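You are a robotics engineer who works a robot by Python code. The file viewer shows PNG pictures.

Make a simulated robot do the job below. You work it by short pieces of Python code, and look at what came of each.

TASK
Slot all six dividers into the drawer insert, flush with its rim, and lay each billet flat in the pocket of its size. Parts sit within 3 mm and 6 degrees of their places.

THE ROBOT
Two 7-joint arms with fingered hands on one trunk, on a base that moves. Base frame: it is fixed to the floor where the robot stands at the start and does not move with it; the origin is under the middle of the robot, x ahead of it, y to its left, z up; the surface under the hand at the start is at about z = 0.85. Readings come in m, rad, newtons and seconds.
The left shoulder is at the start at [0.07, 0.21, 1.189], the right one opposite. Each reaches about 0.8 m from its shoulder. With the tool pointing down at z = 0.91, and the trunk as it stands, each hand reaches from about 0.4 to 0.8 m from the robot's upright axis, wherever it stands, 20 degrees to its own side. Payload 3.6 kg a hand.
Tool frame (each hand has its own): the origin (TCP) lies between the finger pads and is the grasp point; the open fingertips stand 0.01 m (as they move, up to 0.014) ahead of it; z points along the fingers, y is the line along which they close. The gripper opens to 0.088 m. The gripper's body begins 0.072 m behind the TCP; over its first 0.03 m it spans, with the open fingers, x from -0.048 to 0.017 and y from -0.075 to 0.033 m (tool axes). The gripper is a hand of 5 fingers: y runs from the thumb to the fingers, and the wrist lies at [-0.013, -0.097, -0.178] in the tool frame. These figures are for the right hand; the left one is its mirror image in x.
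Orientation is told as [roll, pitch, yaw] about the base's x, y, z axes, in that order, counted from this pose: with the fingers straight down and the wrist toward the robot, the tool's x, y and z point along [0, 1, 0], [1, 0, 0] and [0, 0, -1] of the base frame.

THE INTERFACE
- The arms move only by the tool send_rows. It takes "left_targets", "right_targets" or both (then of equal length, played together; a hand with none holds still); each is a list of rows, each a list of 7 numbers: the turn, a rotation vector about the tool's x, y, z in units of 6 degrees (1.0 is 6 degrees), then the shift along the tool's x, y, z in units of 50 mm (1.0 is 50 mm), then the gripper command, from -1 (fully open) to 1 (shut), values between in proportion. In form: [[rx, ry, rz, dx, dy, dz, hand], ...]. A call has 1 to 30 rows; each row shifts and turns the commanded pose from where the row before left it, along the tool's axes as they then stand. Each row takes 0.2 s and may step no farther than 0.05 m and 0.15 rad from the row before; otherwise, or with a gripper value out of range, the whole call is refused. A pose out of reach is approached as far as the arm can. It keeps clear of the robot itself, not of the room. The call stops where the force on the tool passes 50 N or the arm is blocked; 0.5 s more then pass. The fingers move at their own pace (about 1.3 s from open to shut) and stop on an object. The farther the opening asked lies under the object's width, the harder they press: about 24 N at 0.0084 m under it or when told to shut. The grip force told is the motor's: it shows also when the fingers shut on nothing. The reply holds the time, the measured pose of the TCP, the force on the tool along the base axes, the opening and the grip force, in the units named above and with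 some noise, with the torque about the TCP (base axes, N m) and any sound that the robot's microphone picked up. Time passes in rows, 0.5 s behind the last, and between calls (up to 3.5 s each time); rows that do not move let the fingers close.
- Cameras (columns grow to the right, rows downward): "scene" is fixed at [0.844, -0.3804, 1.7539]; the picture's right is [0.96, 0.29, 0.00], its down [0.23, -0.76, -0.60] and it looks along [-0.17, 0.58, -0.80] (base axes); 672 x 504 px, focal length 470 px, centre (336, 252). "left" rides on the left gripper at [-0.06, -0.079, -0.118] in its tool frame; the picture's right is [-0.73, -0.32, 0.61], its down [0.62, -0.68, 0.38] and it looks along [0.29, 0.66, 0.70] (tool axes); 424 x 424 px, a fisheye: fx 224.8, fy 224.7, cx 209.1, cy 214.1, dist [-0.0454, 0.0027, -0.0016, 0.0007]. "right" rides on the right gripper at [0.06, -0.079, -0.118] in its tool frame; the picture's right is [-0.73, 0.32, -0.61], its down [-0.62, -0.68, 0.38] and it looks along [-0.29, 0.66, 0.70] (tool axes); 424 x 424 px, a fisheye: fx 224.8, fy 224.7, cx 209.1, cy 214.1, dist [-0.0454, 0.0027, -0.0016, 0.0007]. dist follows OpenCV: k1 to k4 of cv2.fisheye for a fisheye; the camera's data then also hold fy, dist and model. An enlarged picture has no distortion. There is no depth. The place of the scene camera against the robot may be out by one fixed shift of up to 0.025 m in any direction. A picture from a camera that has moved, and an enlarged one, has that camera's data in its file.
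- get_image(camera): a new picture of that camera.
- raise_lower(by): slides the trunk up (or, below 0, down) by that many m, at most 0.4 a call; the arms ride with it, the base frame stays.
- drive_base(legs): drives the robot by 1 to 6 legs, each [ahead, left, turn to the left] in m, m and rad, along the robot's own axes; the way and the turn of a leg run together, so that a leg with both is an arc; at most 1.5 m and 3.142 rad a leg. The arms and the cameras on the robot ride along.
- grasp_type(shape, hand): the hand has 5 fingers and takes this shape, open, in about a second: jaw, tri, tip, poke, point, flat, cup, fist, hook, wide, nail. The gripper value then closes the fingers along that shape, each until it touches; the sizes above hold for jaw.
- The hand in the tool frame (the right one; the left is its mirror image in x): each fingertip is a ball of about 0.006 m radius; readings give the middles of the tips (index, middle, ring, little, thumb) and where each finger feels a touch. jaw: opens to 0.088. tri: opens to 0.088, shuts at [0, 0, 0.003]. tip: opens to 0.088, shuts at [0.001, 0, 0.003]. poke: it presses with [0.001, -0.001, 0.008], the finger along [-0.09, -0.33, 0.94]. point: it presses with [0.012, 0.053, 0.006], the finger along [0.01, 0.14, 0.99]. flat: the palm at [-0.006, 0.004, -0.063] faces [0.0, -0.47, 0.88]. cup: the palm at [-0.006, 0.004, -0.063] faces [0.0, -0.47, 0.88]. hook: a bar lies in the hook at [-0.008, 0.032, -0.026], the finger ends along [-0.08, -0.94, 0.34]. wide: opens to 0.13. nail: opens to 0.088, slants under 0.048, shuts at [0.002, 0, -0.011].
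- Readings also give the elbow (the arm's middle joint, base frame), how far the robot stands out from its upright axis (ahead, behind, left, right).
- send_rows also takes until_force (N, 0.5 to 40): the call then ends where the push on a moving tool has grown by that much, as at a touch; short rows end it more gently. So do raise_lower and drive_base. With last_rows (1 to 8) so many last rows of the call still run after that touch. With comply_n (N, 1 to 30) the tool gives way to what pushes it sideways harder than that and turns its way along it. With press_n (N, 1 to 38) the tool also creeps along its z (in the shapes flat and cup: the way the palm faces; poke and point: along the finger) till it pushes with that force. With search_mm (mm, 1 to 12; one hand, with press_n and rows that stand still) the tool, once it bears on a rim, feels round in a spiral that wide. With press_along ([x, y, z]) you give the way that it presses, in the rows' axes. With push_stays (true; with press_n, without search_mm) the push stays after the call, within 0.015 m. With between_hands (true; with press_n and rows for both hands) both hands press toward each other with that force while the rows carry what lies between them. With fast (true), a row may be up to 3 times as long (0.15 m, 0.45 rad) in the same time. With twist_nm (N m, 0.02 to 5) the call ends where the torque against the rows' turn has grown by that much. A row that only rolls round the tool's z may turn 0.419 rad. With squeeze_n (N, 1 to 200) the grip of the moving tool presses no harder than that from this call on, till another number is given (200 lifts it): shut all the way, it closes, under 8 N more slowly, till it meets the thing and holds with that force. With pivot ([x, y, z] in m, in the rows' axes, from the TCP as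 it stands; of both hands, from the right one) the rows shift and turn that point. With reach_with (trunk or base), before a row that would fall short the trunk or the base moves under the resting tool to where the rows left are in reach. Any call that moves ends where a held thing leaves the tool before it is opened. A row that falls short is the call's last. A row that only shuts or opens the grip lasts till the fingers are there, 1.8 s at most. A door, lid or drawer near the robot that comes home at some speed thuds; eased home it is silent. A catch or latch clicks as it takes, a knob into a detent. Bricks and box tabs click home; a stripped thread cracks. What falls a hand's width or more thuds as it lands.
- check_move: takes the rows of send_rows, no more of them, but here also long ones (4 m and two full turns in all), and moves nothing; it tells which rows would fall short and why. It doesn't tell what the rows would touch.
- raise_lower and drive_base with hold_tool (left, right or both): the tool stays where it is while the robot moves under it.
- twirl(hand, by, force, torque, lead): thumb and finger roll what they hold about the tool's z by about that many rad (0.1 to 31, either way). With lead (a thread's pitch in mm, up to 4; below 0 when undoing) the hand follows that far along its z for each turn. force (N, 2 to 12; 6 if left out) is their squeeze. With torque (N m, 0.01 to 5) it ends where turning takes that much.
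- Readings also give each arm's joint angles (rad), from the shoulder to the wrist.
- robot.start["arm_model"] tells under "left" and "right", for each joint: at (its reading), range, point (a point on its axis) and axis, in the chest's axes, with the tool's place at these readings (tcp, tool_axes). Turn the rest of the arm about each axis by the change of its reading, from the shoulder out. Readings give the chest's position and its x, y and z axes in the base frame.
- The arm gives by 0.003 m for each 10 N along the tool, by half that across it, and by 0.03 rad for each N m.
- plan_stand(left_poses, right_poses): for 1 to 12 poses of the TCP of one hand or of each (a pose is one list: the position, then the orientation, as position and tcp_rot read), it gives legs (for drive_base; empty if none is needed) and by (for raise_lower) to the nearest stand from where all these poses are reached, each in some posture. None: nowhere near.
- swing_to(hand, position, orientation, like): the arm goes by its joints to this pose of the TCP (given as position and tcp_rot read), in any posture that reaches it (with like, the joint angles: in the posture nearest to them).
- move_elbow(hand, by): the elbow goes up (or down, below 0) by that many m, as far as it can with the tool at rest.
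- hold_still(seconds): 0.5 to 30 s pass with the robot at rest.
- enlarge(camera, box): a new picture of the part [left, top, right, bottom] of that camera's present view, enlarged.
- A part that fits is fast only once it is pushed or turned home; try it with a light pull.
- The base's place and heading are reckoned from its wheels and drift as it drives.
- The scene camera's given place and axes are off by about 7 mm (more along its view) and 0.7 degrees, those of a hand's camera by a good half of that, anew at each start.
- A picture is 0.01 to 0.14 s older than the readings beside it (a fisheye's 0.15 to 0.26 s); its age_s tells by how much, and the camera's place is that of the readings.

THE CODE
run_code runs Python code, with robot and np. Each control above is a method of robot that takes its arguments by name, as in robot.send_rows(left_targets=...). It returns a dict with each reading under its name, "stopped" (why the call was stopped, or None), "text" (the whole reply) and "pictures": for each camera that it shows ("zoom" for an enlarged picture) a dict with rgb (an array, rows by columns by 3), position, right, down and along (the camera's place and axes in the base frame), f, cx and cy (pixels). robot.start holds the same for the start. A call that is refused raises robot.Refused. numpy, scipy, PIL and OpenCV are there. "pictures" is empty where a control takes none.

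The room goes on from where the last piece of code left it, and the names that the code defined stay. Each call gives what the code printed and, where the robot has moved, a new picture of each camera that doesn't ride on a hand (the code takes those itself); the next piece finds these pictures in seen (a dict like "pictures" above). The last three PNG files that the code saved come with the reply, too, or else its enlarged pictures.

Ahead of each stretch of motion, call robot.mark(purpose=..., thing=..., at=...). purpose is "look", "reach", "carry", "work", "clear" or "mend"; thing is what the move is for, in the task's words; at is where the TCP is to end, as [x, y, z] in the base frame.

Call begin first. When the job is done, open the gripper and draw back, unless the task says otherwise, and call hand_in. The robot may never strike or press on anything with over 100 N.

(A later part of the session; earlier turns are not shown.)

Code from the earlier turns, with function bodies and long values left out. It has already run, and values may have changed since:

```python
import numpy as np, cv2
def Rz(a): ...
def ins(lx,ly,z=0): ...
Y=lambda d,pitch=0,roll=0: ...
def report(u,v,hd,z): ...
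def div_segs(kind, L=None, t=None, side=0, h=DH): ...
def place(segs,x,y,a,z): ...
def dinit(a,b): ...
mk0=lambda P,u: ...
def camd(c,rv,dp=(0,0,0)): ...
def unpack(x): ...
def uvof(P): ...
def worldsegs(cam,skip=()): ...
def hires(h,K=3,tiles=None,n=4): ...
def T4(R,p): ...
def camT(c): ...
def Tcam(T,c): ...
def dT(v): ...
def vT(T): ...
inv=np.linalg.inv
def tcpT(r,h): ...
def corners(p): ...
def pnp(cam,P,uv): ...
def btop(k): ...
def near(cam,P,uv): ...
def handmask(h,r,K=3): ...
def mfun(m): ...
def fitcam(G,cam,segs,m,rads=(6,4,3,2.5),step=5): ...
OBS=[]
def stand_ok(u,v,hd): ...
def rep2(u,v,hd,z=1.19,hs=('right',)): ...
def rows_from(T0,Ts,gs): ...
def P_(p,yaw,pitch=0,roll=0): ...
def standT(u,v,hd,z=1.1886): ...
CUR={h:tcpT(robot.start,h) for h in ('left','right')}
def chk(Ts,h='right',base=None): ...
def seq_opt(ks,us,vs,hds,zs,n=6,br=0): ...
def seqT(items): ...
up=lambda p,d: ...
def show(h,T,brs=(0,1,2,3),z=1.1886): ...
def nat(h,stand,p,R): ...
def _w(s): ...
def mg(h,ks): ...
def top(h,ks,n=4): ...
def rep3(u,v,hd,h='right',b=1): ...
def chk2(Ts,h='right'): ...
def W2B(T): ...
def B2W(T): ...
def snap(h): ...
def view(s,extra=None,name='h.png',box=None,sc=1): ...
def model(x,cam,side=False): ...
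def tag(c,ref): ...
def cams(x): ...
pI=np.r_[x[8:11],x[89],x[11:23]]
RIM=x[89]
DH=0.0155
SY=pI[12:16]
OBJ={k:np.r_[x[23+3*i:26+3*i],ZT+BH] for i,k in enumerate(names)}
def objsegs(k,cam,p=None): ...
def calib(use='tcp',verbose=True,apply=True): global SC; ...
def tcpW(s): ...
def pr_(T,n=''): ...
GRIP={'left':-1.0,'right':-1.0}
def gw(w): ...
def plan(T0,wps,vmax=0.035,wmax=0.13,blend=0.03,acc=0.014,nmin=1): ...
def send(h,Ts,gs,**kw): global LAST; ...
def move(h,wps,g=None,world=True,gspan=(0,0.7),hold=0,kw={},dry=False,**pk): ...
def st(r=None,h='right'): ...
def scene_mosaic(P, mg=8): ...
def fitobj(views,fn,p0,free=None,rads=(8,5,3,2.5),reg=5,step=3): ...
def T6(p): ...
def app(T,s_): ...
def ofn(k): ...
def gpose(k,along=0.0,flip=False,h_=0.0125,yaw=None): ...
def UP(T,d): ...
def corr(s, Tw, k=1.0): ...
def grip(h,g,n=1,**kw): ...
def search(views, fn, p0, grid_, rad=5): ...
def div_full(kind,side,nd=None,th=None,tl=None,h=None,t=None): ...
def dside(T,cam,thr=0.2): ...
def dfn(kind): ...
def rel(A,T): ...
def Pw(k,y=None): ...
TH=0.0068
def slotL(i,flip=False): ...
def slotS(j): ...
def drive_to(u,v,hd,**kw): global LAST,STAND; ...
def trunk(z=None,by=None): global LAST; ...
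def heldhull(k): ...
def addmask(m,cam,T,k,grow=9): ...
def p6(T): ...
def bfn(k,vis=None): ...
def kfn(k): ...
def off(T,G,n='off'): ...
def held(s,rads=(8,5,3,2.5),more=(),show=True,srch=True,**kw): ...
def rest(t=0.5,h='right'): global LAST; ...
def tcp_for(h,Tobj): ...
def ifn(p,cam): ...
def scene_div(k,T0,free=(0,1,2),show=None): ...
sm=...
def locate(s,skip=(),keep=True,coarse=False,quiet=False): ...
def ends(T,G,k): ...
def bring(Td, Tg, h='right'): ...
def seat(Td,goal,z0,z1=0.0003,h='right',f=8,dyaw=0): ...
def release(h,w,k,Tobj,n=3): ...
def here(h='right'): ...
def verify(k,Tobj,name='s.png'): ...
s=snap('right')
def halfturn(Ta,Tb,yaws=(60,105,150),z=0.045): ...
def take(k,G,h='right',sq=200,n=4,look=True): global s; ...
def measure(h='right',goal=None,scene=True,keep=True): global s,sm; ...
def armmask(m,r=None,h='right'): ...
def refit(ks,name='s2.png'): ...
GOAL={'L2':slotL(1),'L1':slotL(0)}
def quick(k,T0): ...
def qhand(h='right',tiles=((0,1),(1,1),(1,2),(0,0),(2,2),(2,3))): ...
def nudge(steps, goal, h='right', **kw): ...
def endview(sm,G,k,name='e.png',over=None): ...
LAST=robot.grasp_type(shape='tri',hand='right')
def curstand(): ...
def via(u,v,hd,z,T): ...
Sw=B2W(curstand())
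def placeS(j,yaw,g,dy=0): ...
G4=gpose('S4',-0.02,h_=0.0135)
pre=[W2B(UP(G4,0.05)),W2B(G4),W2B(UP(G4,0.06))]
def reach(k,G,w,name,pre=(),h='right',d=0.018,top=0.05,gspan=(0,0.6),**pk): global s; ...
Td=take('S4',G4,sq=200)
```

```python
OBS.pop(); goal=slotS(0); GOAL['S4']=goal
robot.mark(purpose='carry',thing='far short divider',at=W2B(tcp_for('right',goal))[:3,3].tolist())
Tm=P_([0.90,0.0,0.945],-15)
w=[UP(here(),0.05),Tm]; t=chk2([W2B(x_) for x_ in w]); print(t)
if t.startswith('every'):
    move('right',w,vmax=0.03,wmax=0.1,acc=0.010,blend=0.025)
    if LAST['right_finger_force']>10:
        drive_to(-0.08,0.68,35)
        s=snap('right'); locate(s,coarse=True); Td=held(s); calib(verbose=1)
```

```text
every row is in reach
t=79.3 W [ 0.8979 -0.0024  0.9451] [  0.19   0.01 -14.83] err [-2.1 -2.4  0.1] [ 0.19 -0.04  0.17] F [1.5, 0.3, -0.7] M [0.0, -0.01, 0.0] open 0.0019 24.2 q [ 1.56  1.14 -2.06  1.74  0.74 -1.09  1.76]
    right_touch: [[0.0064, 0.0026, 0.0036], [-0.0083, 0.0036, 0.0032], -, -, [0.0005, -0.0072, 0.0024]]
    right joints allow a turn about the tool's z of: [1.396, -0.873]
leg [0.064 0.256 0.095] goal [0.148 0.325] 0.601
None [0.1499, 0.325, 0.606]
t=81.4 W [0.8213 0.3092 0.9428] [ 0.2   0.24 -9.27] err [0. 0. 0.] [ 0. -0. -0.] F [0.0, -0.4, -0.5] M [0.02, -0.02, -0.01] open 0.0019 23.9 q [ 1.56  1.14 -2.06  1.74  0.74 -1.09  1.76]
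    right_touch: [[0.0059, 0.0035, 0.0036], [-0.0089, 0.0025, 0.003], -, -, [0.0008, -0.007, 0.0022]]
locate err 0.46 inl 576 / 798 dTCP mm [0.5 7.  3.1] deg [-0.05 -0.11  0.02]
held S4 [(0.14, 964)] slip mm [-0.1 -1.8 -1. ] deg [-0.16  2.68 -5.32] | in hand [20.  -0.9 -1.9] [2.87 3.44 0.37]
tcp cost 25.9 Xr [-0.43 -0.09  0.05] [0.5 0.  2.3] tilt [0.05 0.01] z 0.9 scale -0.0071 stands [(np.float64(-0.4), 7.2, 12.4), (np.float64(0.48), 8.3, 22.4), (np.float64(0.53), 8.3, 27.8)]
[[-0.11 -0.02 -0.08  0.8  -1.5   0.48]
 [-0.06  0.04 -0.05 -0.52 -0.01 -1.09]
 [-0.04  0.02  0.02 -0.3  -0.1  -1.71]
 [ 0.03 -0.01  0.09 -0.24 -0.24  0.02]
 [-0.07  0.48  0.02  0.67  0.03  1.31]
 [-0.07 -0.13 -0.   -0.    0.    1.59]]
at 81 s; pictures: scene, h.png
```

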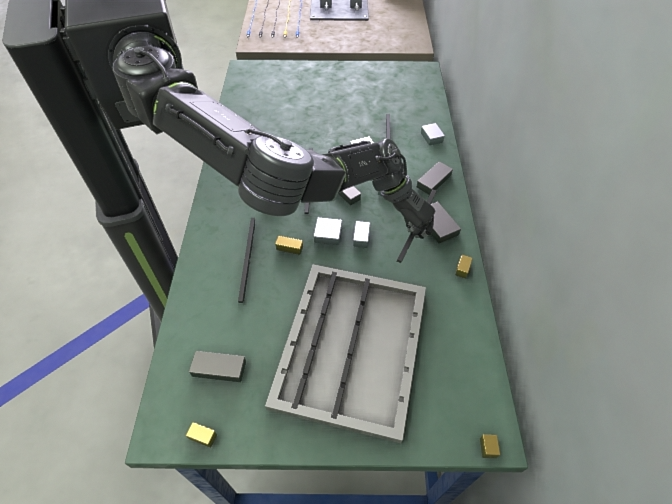

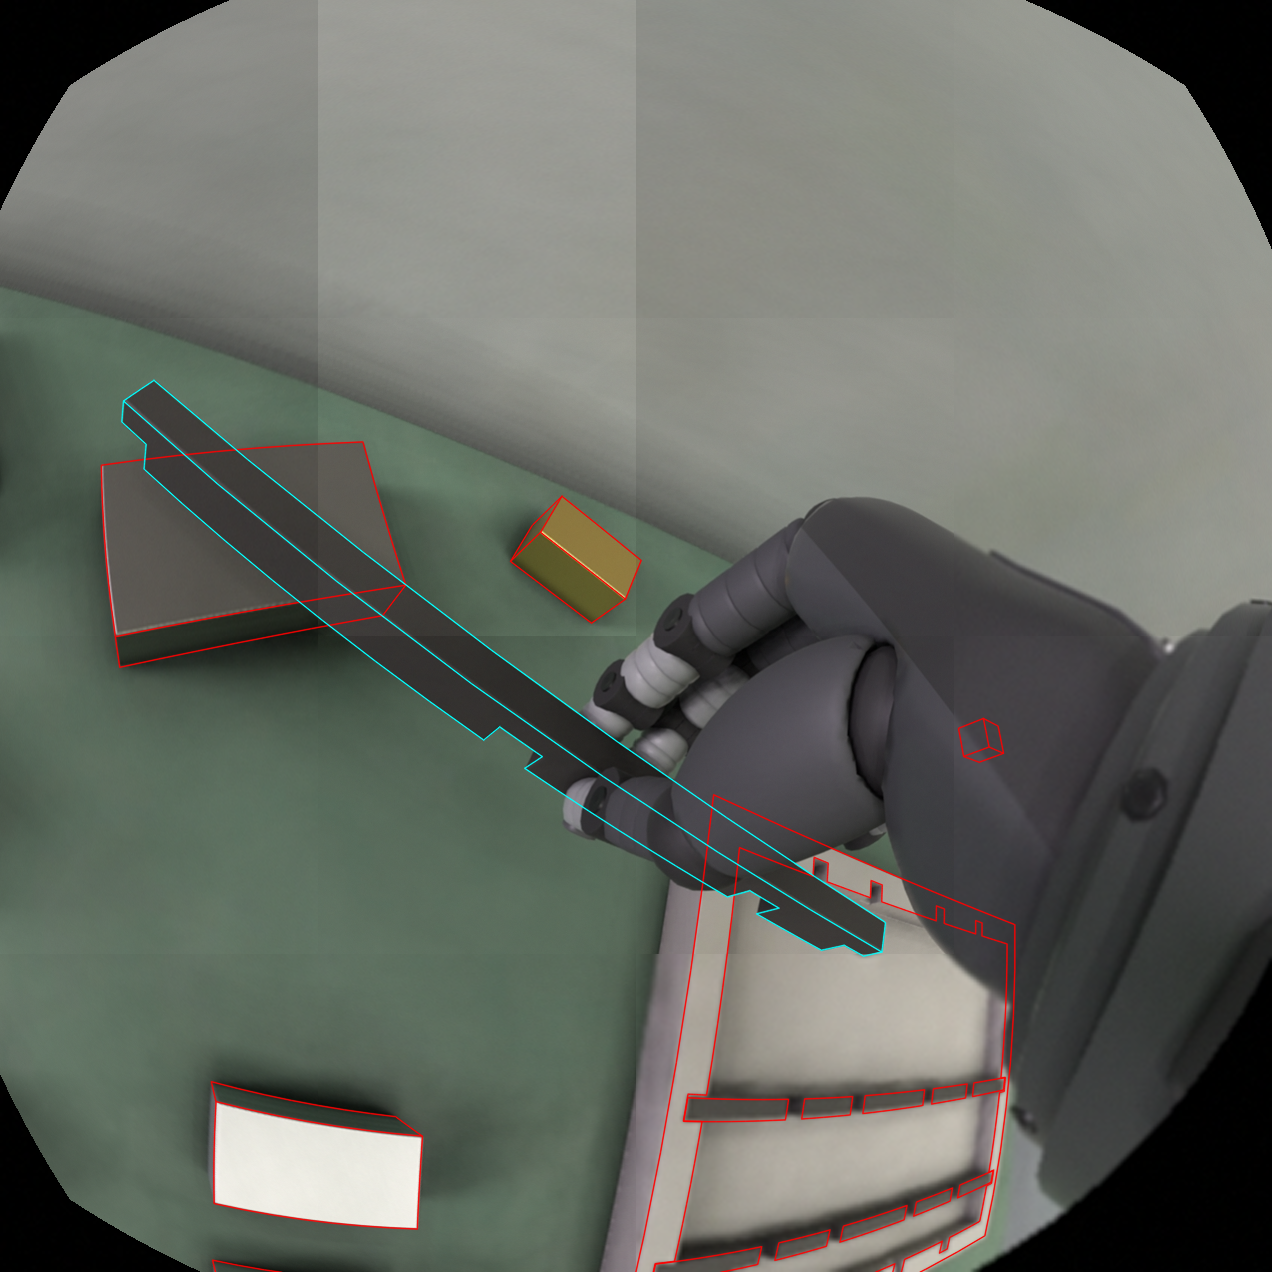

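```python
_=refit(['L1','L2']); Td=held(s,srch=False,show=False)
def carry(Tp,pre=(),h='right',top=0.035,hold=2,down=0.025,**pk):
    pk={**dict(vmax=0.035,wmax=0.11,acc=0.010,blend=0.03),**pk}
    wps=[*pre,UP(Tp,top),Tp]; Ts=plan(CUR[h],[W2B(T) for T in wps],**pk)
    t=chk2(Ts[::len(Ts)//28+1]+[Ts[-1],W2B(UP(Tp,-down))],h)
    if not t.startswith('every'): print(t); return False
    print('rows',len(Ts)); move(h,wps,hold=hold,**pk); return True
Tp=tcp_for('right',UP(goal,DH+0.009)); pr_(Tp)
if carry(Tp): Td=measure(goal=goal)
```

```text
insert shift [-0.08  0.07 -0.    0.  ] [(0.12, 2164)]
L1 [(0.48, 794)] mm [ 0.63 -0.52  0.  ] deg [0.   0.   0.03]
L2 [(0.35, 788)] mm [ 0.7  -0.54  0.  ] deg [0.   0.   0.01]
held S4 [(0.14, 961)] slip mm [ 0.1 -0.1  0. ] deg [0.06 0.02 0.09] | in hand [20.1 -0.8 -1.9] [2.94 3.45 0.45]
 [ 0.7386 -0.0514  0.8921] [  3.47  -2.91 -87.42]
rows 17
t=85.9 W [ 0.7377 -0.0478  0.8948] [  3.37  -3.16 -87.36] err [-0.8  3.6  2.8] [-0.25  0.09  0.05] F [0.0, -0.4, -0.2] M [0.0, -0.01, -0.01] open 0.0013 24.2 q [ 1.33  1.64 -2.08  1.6   0.91 -1.26  2.46]
    right_touch: [[0.0069, 0.0029, 0.0041], [-0.0091, 0.0042, 0.0025], -, -, [-0.0013, -0.0076, 0.003]]
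    right joints allow a turn about the tool's z of: [1.396, -3.491]
locate err 0.25 inl 672 / 798 dTCP mm [ 0.7 -4.9  0.5] deg [-0.03 -0.16  0.07]
held S4 [(0.1, 939)] slip mm [ 1.   1.5 -0.6] deg [-0.11  1.06  3.1 ] | in hand [21.  -2.4 -1.3] [3.04 4.35 3.61]
hand cam mm [ 0.79  0.26 27.16] deg [-0.4   1.01  3.22]
held S4 [(0.2, 951), (0.39, 812)] slip mm [-0.9  0.2  0.3] deg [ 0.06 -0.49  0.33] | in hand [20.1 -2.6 -1.7] [3.12 3.83 3.91]
both mm [-0.15  0.42 27.5 ] deg [-0.33  0.52  3.54]
   ends (along,side,up) mm [[0.08, -7.07, 28.63], [-0.39, 7.92, 26.38]]
at 86 s; pictures: scene, s2.png, h.png, s.png
```

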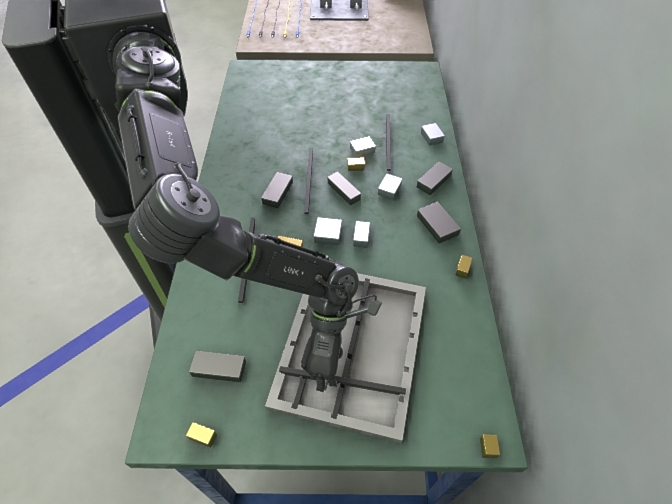

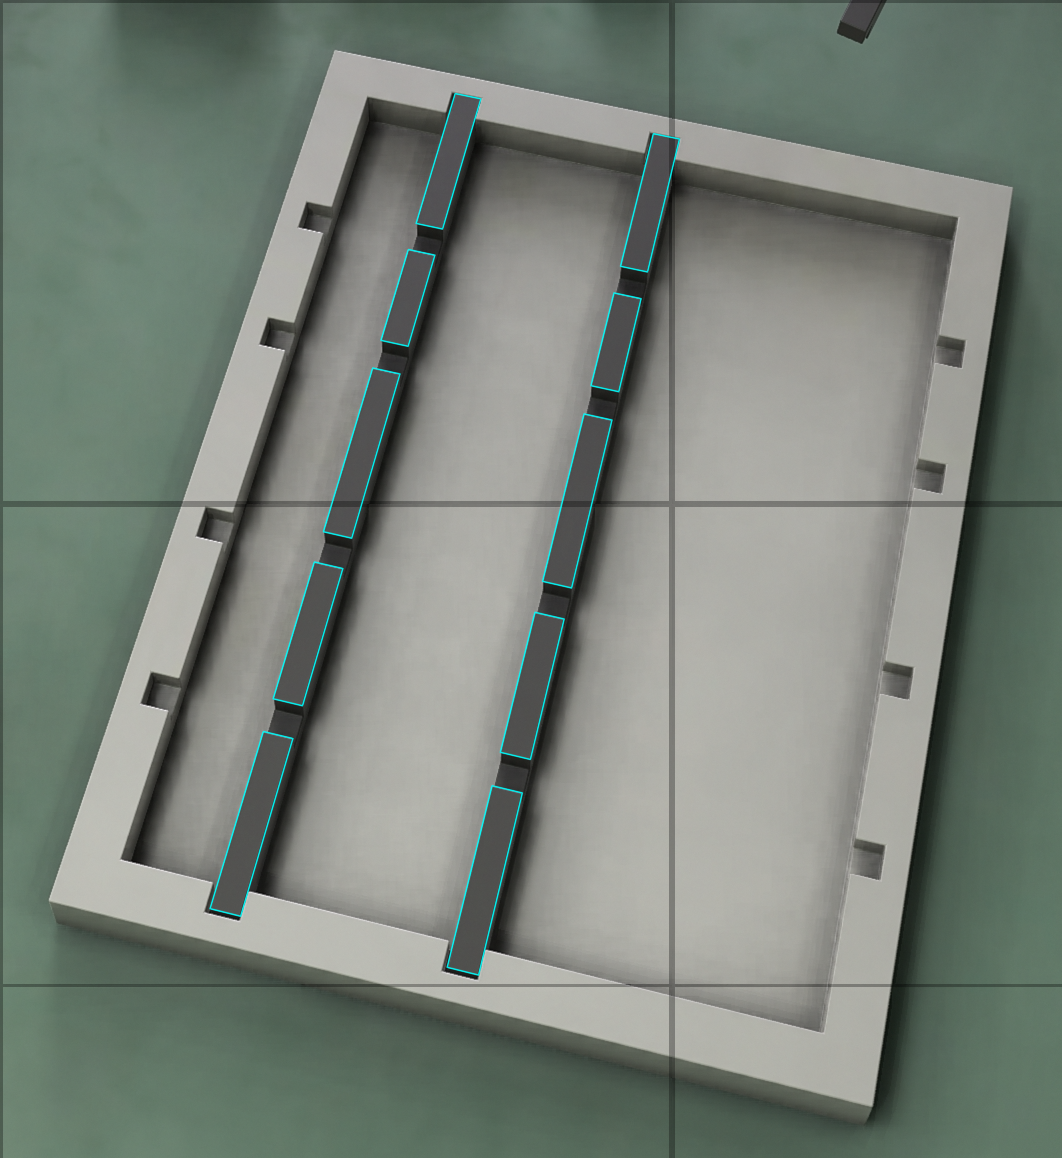

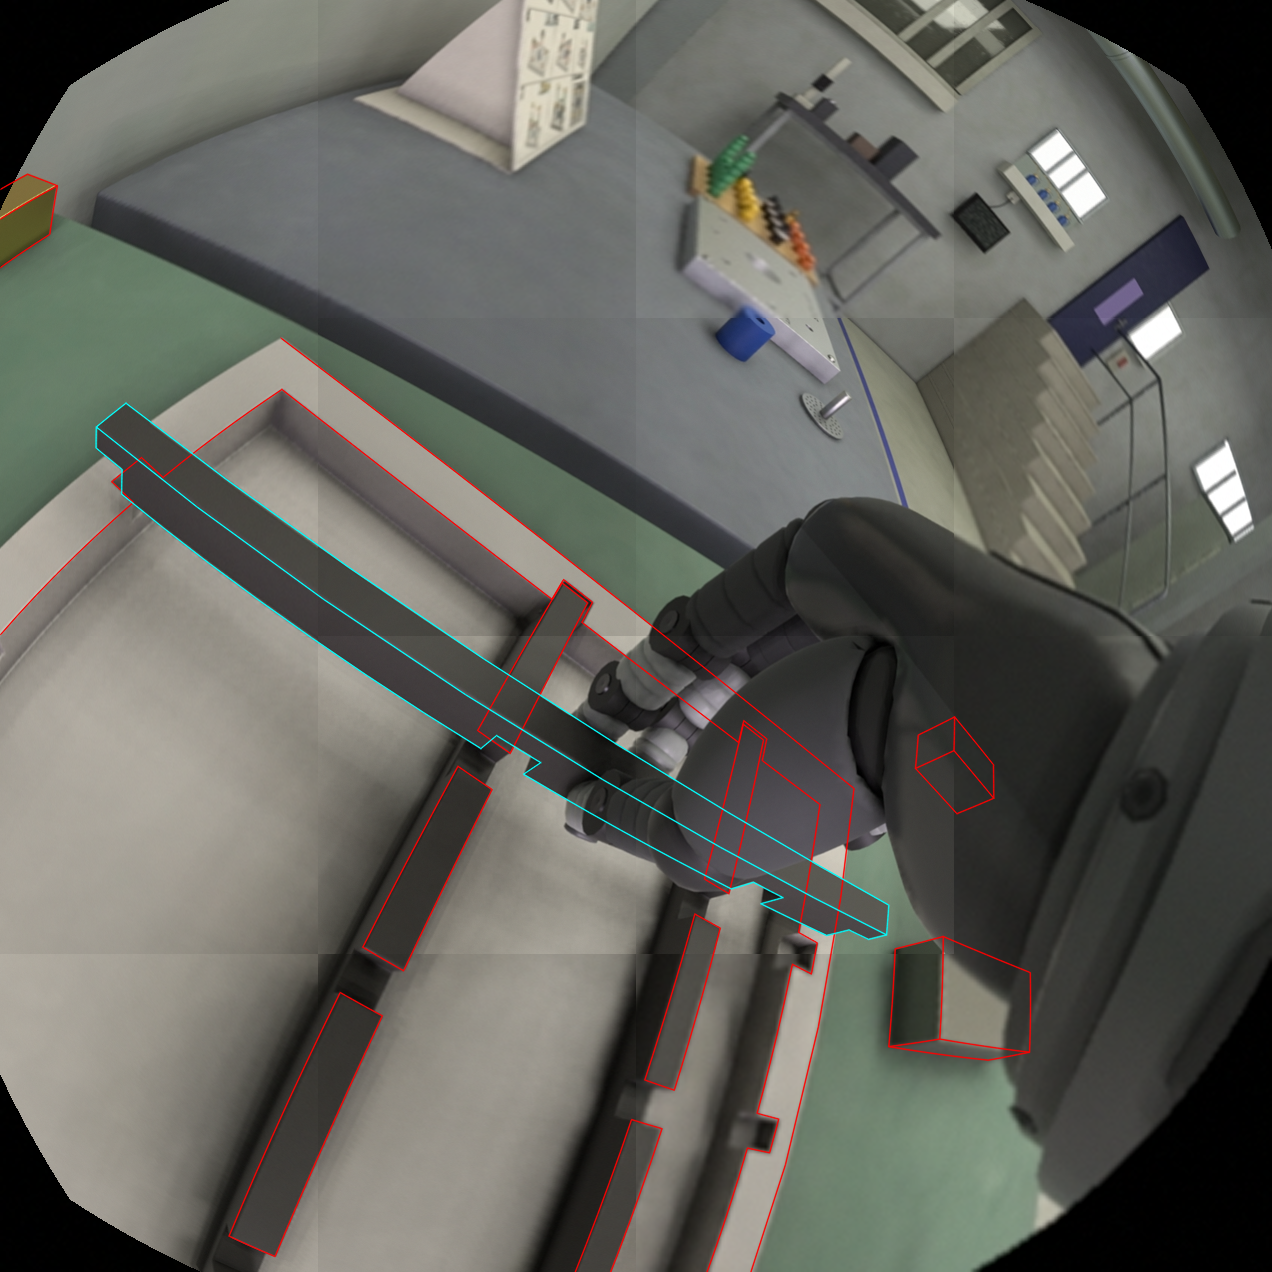

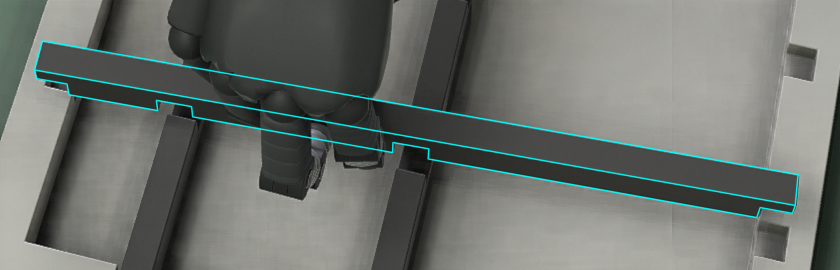

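```python
def shifted(G,a=0,b=0,c=0): return G@T4(np.eye(3),np.array([a,b,c])*1e-3)
goal=shifted(slotS(0),0.35,0.33)
move('right',[bring(Td,UP(goal,DH+0.0025))],vmax=0.006,wmax=0.03,acc=0.004,hold=2)
Td=measure(goal=goal)
```

```text
t=87.1 W [ 0.7393 -0.0468  0.8842] [  4.05  -2.76 -91.2 ] err [0.4 3.3 1.9] [-0.19 -0.09 -0.21] F [-0.4, -0.3, 0.4] M [0.03, 0.03, 0.04] open 0.0009 24.6 q [ 1.31  1.59 -2.09  1.54  0.96 -1.24  2.52]
    right_touch: [[0.0053, 0.003, 0.0043], [-0.0089, 0.0032, 0.0027], -, -, [-0.0014, -0.0071, 0.0027]]
    right joints allow a turn about the tool's z of: [1.396, -3.491]
locate err 0.25 inl 669 / 781 dTCP mm [ 1.4 -4.2  0.9] deg [-0.12 -0.23  0.2 ]
held S4 [(0.1, 961)] slip mm [ 0.9 -0.9 -0.6] deg [-0.08  1.02 -2.38] | in hand [21.  -1.8 -1. ] [2.86 4.98 1.58]
hand cam mm [ 2.78 -0.61 17.  ] deg [-0.12  0.78 -2.5 ]
held S4 [(0.13, 963), (0.32, 794)] slip mm [-0.6 -0.1 -0.1] deg [ 0.17 -0.36  0.24] | in hand [20.4 -1.7 -1. ] [3.05 4.61 1.8 ]
both mm [ 2.15 -0.66 16.9 ] deg [ 0.05  0.42 -2.26]
   ends (along,side,up) mm [[2.25, 4.13, 17.78], [2.06, -5.45, 16.02]]
at 87 s; pictures: scene, h.png, s.png
```

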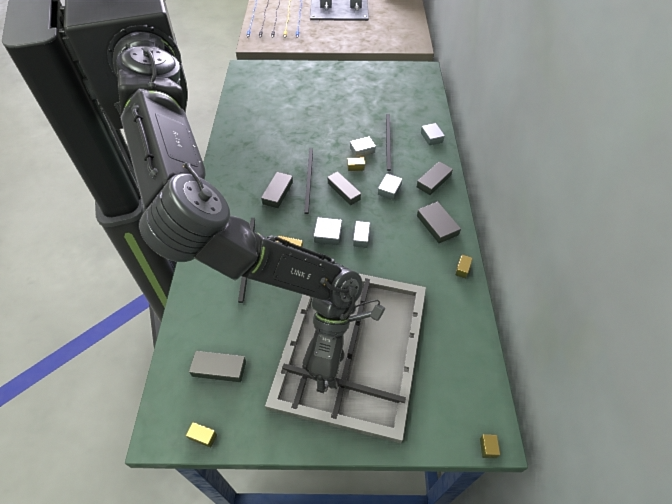

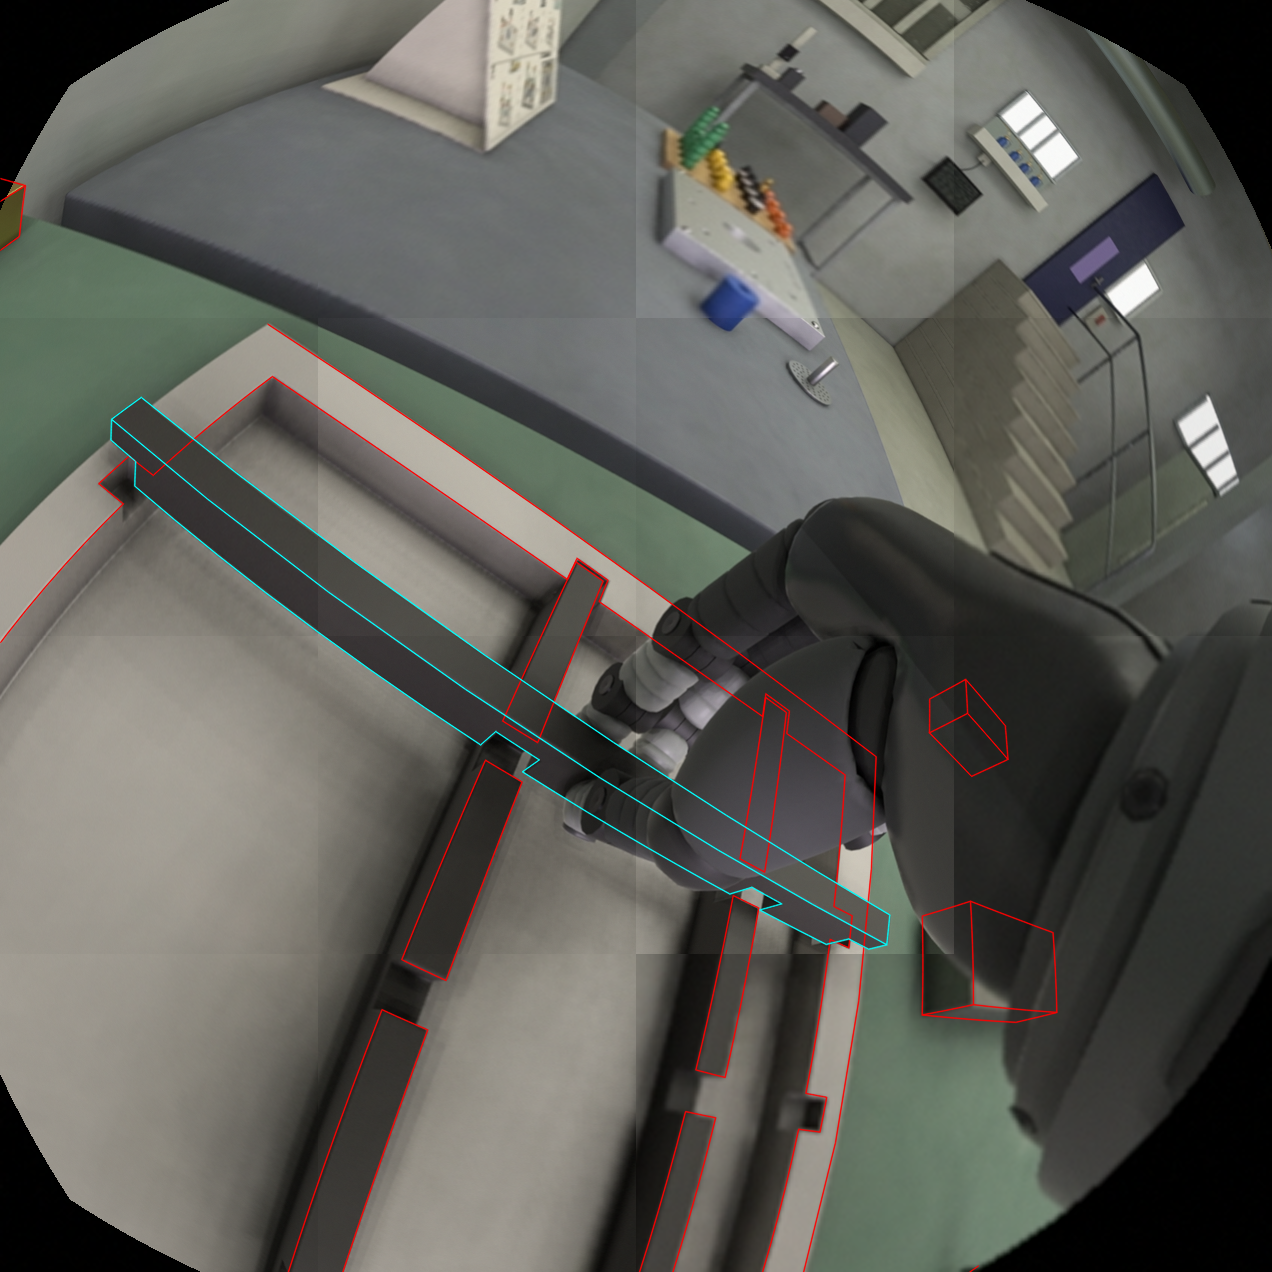

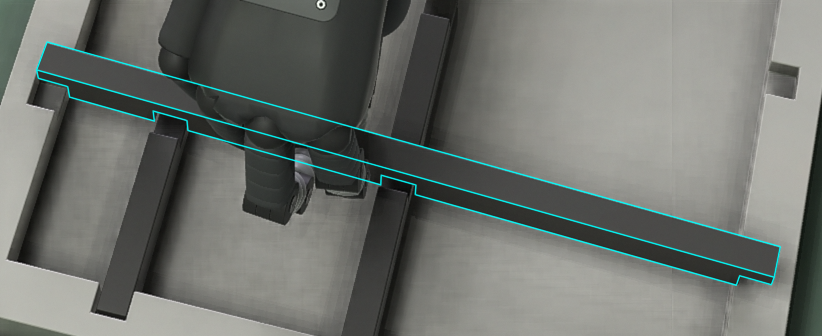

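```python
def lower(Td,goal,z0,z1,h='right',f=5,hold=2,dz=0.003):
    Ta=W2B(bring(Td,UP(goal,z0))); n=int(np.ceil((z0-z1)/dz)); d=inv(CUR[h])@Ta
    m=int(np.ceil(max(np.linalg.norm(d[:3,3])/0.003,np.linalg.norm(vT(d)[:3])/0.025)))
    Ts=[CUR[h]@dT(vT(d)*(i+1)/m) for i in range(m-1)]+[Ta]+[UP(Ta,(z1-z0)*(i+1)/n) for i in range(n)]; Ts+=[Ts[-1]]*hold
    r=send(h,Ts,[GRIP[h]]*len(Ts),until_force=f); st(r,h); return r
robot.mark(purpose='work',thing='far short divider',at=W2B(tcp_for('right',goal))[:3,3].tolist())
lower(Td,goal,DH+0.0015,TH+0.0022)
Td=measure(goal=goal)
```

```text
t=88.9 W [ 0.7362 -0.0474  0.8751] [  4.34  -2.98 -88.79] err [-0.6  3.1  0.8] [-0.4   0.05 -0.05] F [0.0, 0.0, -0.3] M [-0.02, 0.0, 0.0] open 0.0009 23.8 q [ 1.29  1.59 -2.1   1.55  0.92 -1.2   2.54]
    right_touch: [[0.0064, 0.0031, 0.0033], [-0.0088, 0.0032, 0.0029], -, -, [-0.0011, -0.0075, 0.0031]]
    right joints allow a turn about the tool's z of: [1.571, -2.443]
locate err 0.27 inl 693 / 781 dTCP mm [ 1.3 -4.5  1.5] deg [ 0.15 -0.14  0.04]
held S4 [(0.09, 965)] slip mm [0.1 0.1 0.1] deg [-0.22  0.18 -0.23] | in hand [20.5 -1.8 -1.1] [2.81 4.81 1.59]
hand cam mm [-0.95 -0.39  8.58] deg [-0.15  0.4  -0.24]
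held S4 [(0.12, 959), (0.27, 783)] slip mm [-0.2 -0.1 -0.1] deg [ 0.17 -0.2   0.13] | in hand [20.3 -1.7 -0.9] [2.99 4.6  1.71]
both mm [-1.14 -0.49  8.43] deg [ 0.02  0.2  -0.1 ]
   ends (along,side,up) mm [[-1.14, -0.27, 8.85], [-1.14, -0.72, 8.02]]
at 89 s; pictures: scene, h.png, s.png
```

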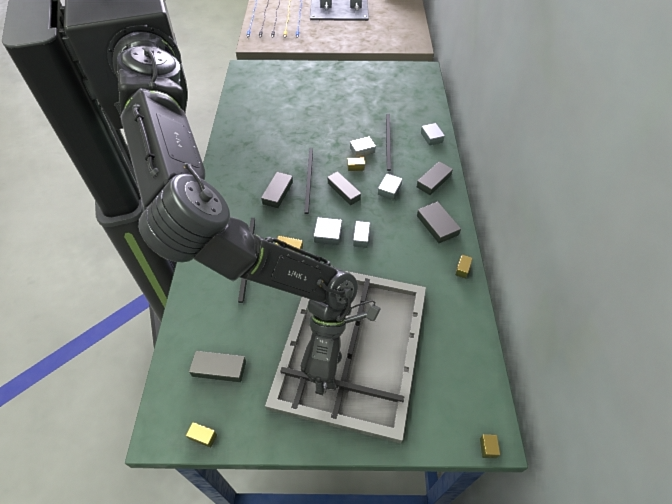

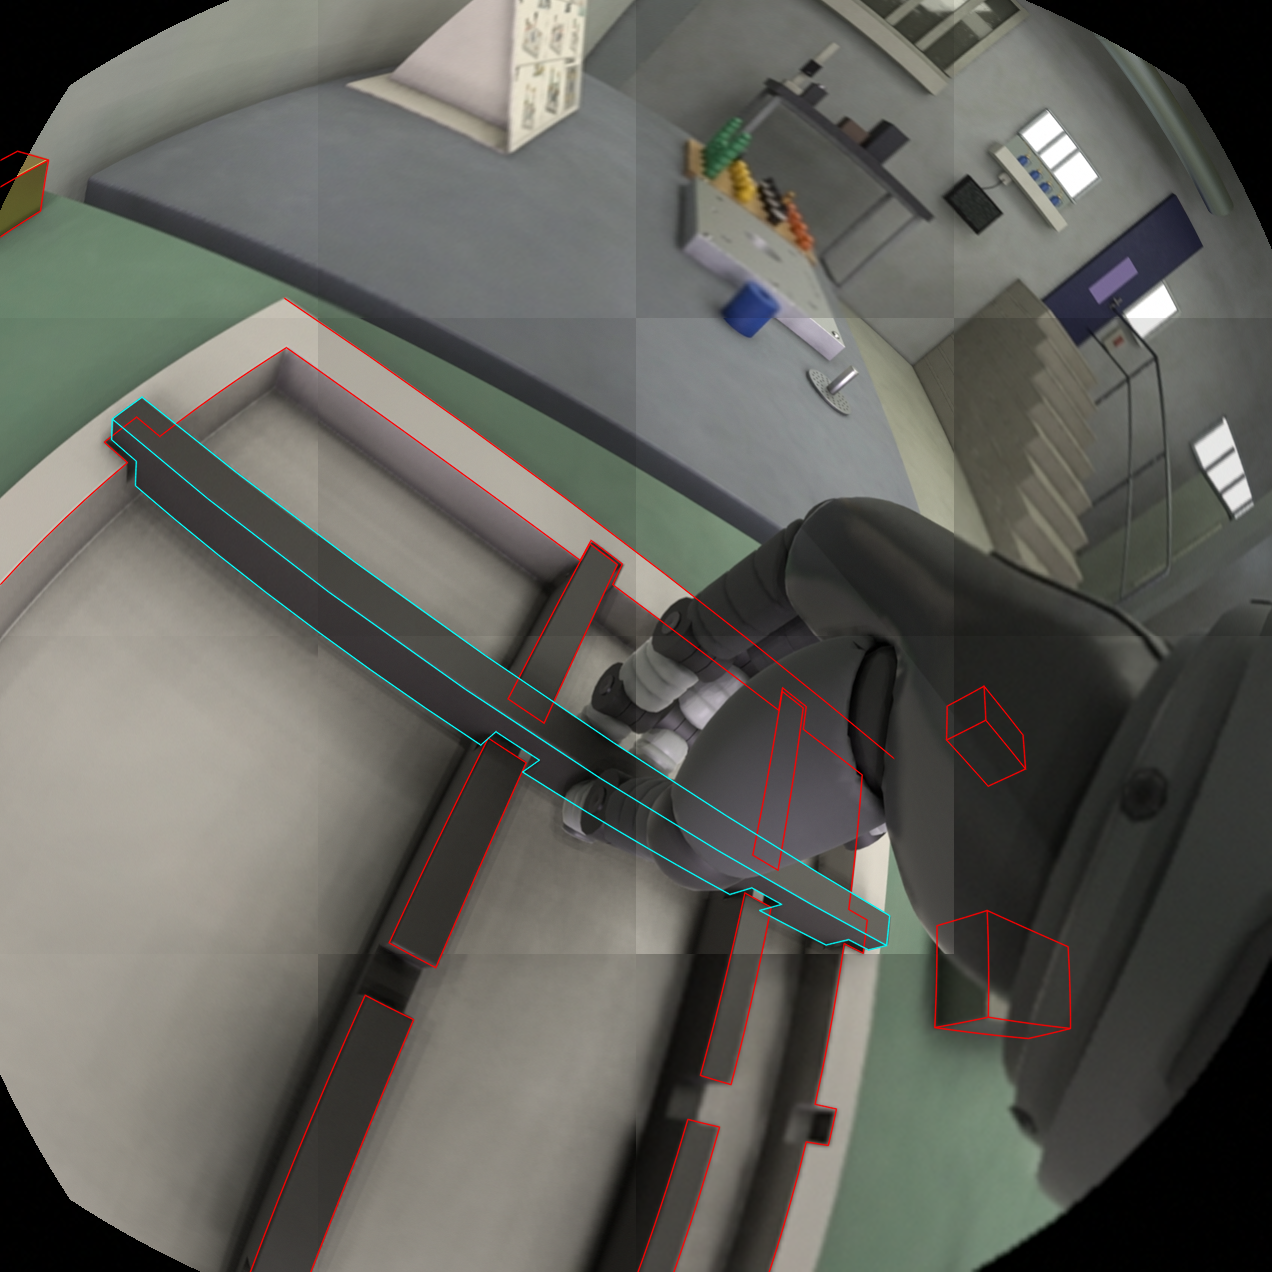

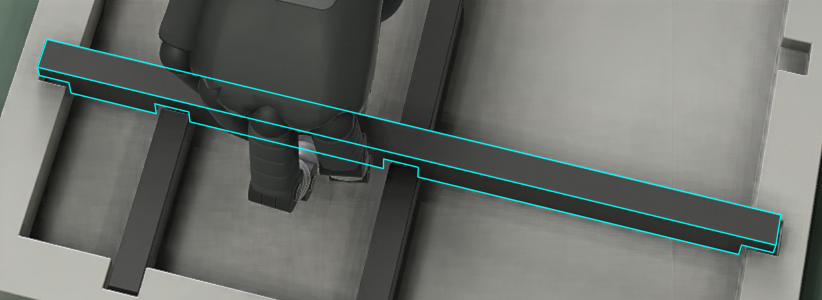

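```python
nudge([(0.85,0.45,-0.3,0.08),(0,0,-1.5,0),(0,0,-2.2,0),(0,0,-2.2,0),(0,0,-1.8,0),(0,0,0,0)],goal,until_force=6)
Td=measure(goal=goal,keep=False); endview(sm,goal,'S4')
```

```text
t=90.3 W [ 0.7382 -0.0482  0.8685] [  4.23  -2.76 -88.85] err [0.6 1.7 2.2] [-0.17  0.16 -0.19] F [0.2, -0.7, -0.4] M [0.01, -0.02, 0.01] open 0.0009 24.1 q [ 1.27  1.57 -2.11  1.53  0.93 -1.18  2.55]
    right_touch: [[0.0057, 0.0032, 0.0038], [-0.0085, 0.0023, 0.0024], -, -, [-0.0006, -0.0068, 0.003]]
    right joints allow a turn about the tool's z of: [1.571, -2.967]
locate err 0.24 inl 675 / 777 dTCP mm [ 0.7 -3.6  0.8] deg [-0.05 -0.12  0.08]
held S4 [(0.1, 899)] slip mm [-0.1  0.4  0.2] deg [-0.19  0.4   0.21] | in hand [20.2 -2.  -1.2] [2.82 4.98 1.94]
hand cam mm [ 0.12 -0.18  1.3 ] deg [-0.13  0.73  0.08]
held S4 [(0.13, 900), (0.2, 747)] slip mm [-0.1  0.   0. ] deg [ 0.1  -0.21  0.14] | in hand [20.2 -2.  -1.2] [2.92 4.77 2.06]
both mm [ 0.07 -0.18  1.32] deg [-0.04  0.53  0.22]
   ends (along,side,up) mm [[0.08, -0.64, 2.44], [0.06, 0.28, 0.2]]
at 90 s; pictures: scene, h.png, s.png, e.png
```

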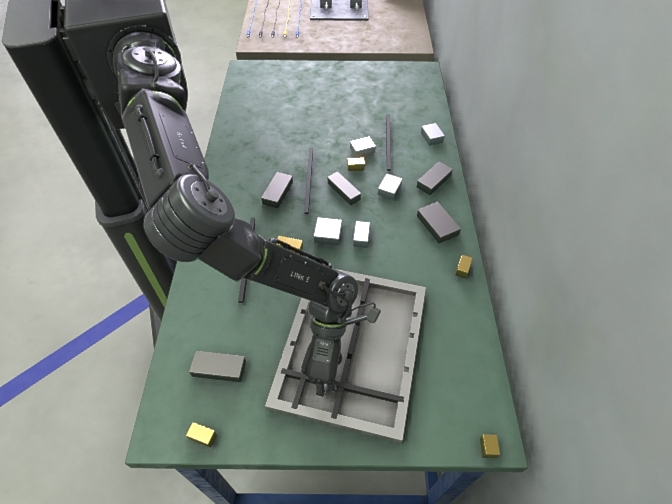

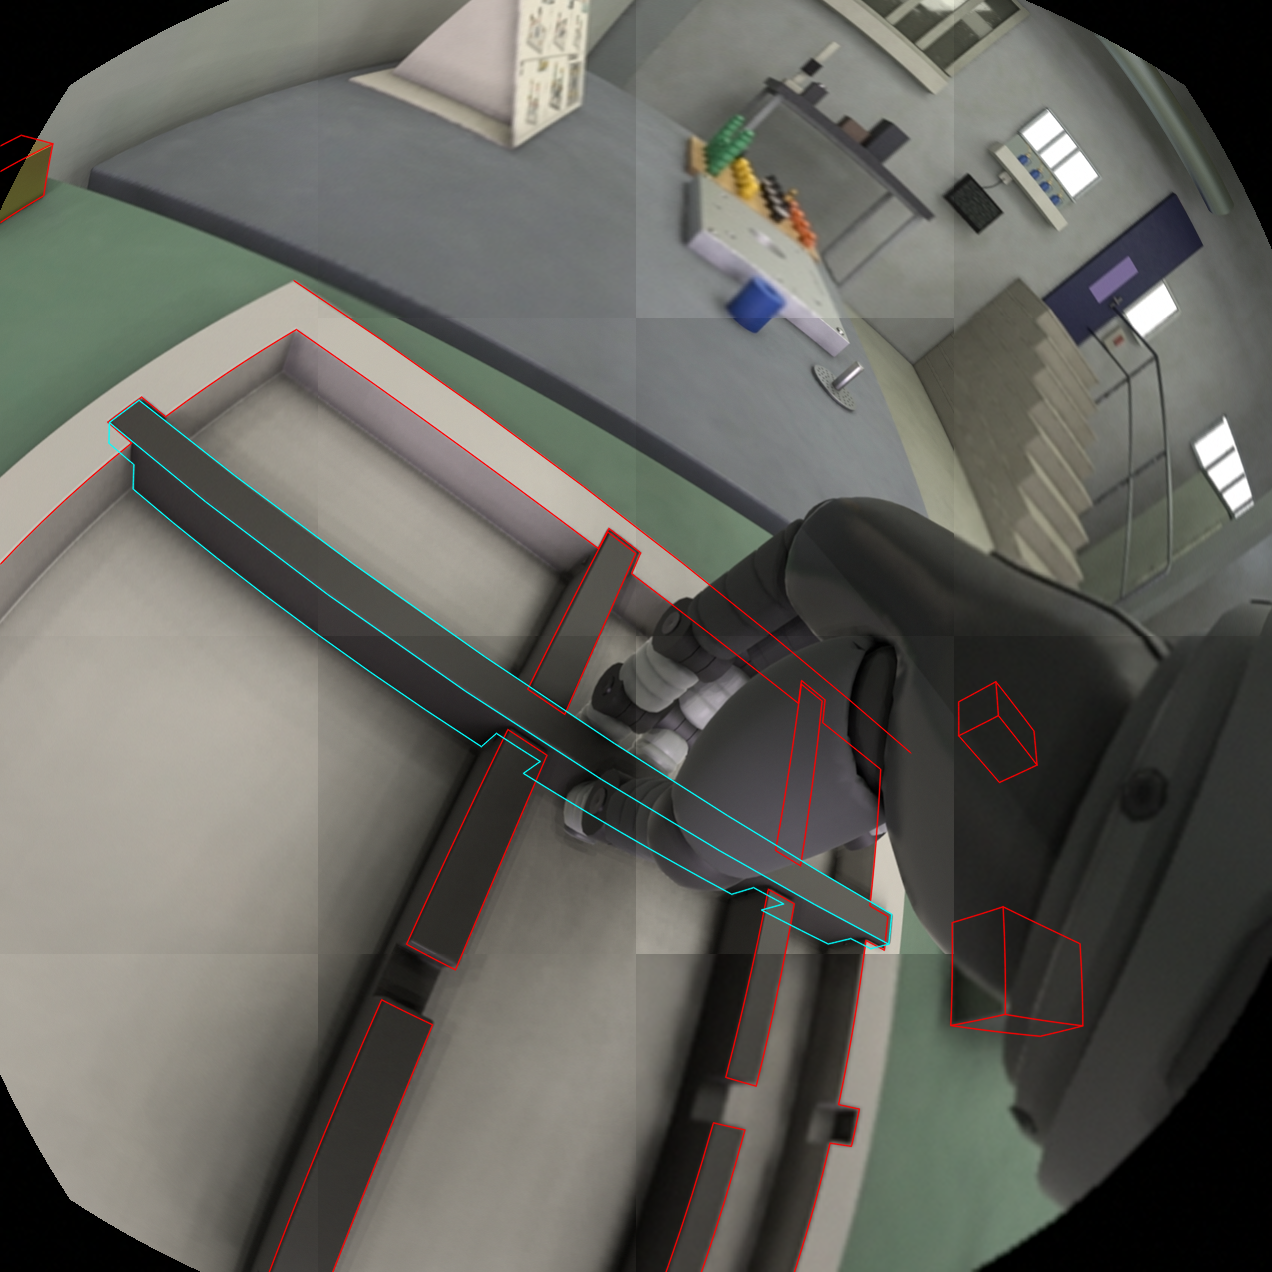

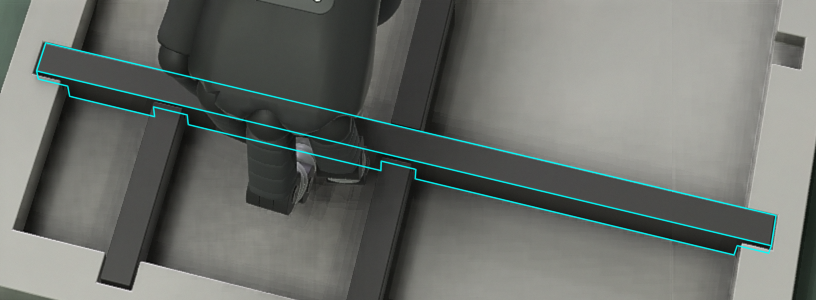

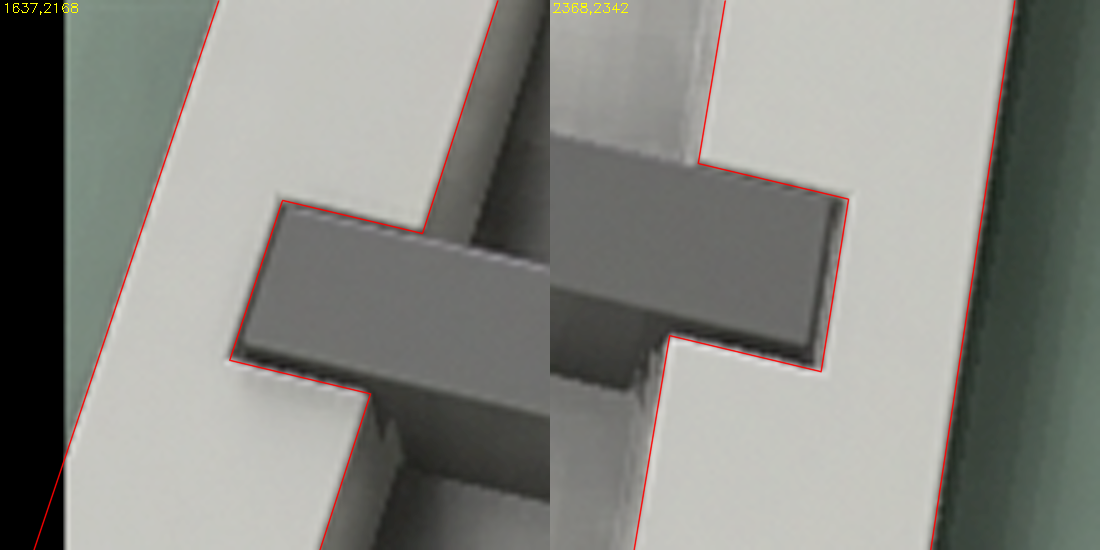

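```python
nudge([(0,0,-1.3,0)],goal)
robot.mark(purpose='clear',thing='far short divider',at=UP(CUR['right'],0.05)[:3,3].tolist())
release('right',0.024,'S4',goal,n=2)
G3=gpose('S3',0.022,flip=True,h_=0.0135); G2=gpose('S2',0.022,flip=True,h_=0.0135); G1=gpose('S1',0.022,flip=True,h_=0.0135); pr_(G3)
out=[UP(here(),0.06),P_([0.74,0.3,0.95],-30)]
for j in (3,2):
    T=placeS(j,90,0.022)
    print(j,chk2([W2B(x_) for x_ in out+[UP(G3,0.06),G3,UP(G3,0.07),UP(T,0.06),T,placeS(j,90,0.022,6)]]))
print('S2',chk2([W2B(x_) for x_ in out+[UP(G2,0.06),G2]]))
```

```text
t=90.7 W [ 0.7388 -0.0475  0.8679] [  4.4   -2.81 -88.85] err [1.2 2.4 2.9] [-0.23 -0.01 -0.18] F [-0.1, -0.3, 1.9] M [0.03, -0.02, 0.0] open 0.0009 24.0 q [ 1.27  1.56 -2.12  1.53  0.93 -1.17  2.55]
    right_touch: [[0.0057, 0.0032, 0.0038], [-0.0091, 0.0027, 0.0027], -, -, [-0.0012, -0.0074, 0.003]]
    right joints allow a turn about the tool's z of: [1.571, -2.967]
t=92.3 W [ 0.7379 -0.048   0.8672] [  4.34  -2.64 -88.79] err [0.3 1.9 2.2] [-0.06  0.05 -0.13] F [-0.1, 0.4, 0.7] M [0.01, 0.01, -0.02] open 0.0255 0.0 q [ 1.27  1.56 -2.12  1.53  0.93 -1.17  2.55]
    right joints allow a turn about the tool's z of: [1.571, -2.967]
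 [0.6874 0.6693 0.8635] [ 0.    0.   13.62]
3 SHORT: row 3, 4, 5, 6, 7, 8 (row 3: joint 1, 2 at its end ; short by 0.291 m and 0.593 rad; another posture of the arm reaches the last pose)
2 SHORT: row 3, 4, 5, 6, 7, 8 (row 3: joint 1, 2 at its end ; short by 0.291 m and 0.593 rad; another posture of the arm reaches the last pose)
S2 SHORT: row 3, 4 (row 3: joint 1, 2 at its end ; short by 0.148 m and 0.436 rad; another posture of the arm reaches the last pose)
at 92 s; pictures: scene
```

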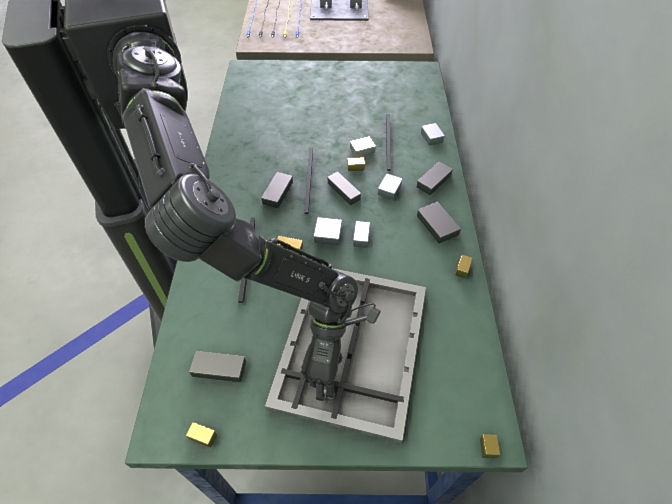

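```python
T=placeS(3,90,0.022)
tail=[UP(G3,0.06),G3,UP(G3,0.07),UP(T,0.06),T,placeS(3,90,0.022,6)]
h0=here()
opts={'a':[UP(h0,0.05),P_([0.78,0.05,0.93],-40),P_([0.78,0.3,0.93],0)],'b':[UP(h0,0.04),P_([0.76,0.1,0.92],-20)],'c':[UP(h0,0.04),P_([0.82,0.1,0.92],-50),P_([0.8,0.35,0.92],0)],'d':[UP(h0,0.04),P_([0.74,0.0,0.915],0)],'e':[UP(h0,0.04)]}
for k_,o_ in opts.items(): print(k_,chk2([W2B(x_) for x_ in o_+tail])[:140])
def natq(T,h='right'):
    x,y,th=LAST['robot x, y, heading']; B=W2B(T); return nat(h,(*LAST['chest position'][:2],th,LAST['chest position'][2]),B[:3,3],B[:3,:3])
print(natq(UP(G3,0.06)),natq(G3),natq(T),natq(G2),sep='\n')
```

```text
a every row is in reach
b every row is in reach
c every row is in reach
d every row is in reach
e SHORT: row 2, 3, 4, 5, 6, 7 (row 2: joint 1, 2 at its end ; short by 0.38 m and 0.942 rad; another posture of the arm reaches the last pose)
(array([0.3801, 0.3801]), array([[ 1.5492,  0.1017, -2.1855,  1.2004,  1.0353, -1.0298,  1.8348],
       [ 1.5492,  0.1017, -2.1855,  1.2004, -2.1063,  1.0298, -1.3068]]))
(array([0.4222, 0.4222]), array([[ 1.3729,  0.0616, -2.1434,  1.0266,  0.9241, -0.9819,  1.8131],
       [ 1.3729,  0.0616, -2.1434,  1.0266, -2.2175,  0.9819, -1.3285]]))
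(array([0.4159, 0.5182]), array([[ 0.3519,  1.3467, -0.8812,  1.1177,  2.3672, -0.9978, -1.761 ],
       [ 1.2238,  1.3689, -2.0353,  1.1177, -0.3654,  0.8956,  1.1846]]))
(array([-1., -1.]), array([[-0.2634,  0.1441, -0.4893,  2.1934, -0.4711, -1.4488,  0.7984],
       [-0.2634,  0.1441, -0.4893,  2.1934,  2.6705,  1.4488, -2.3432]]))
at 92 s; pictures: scene
```

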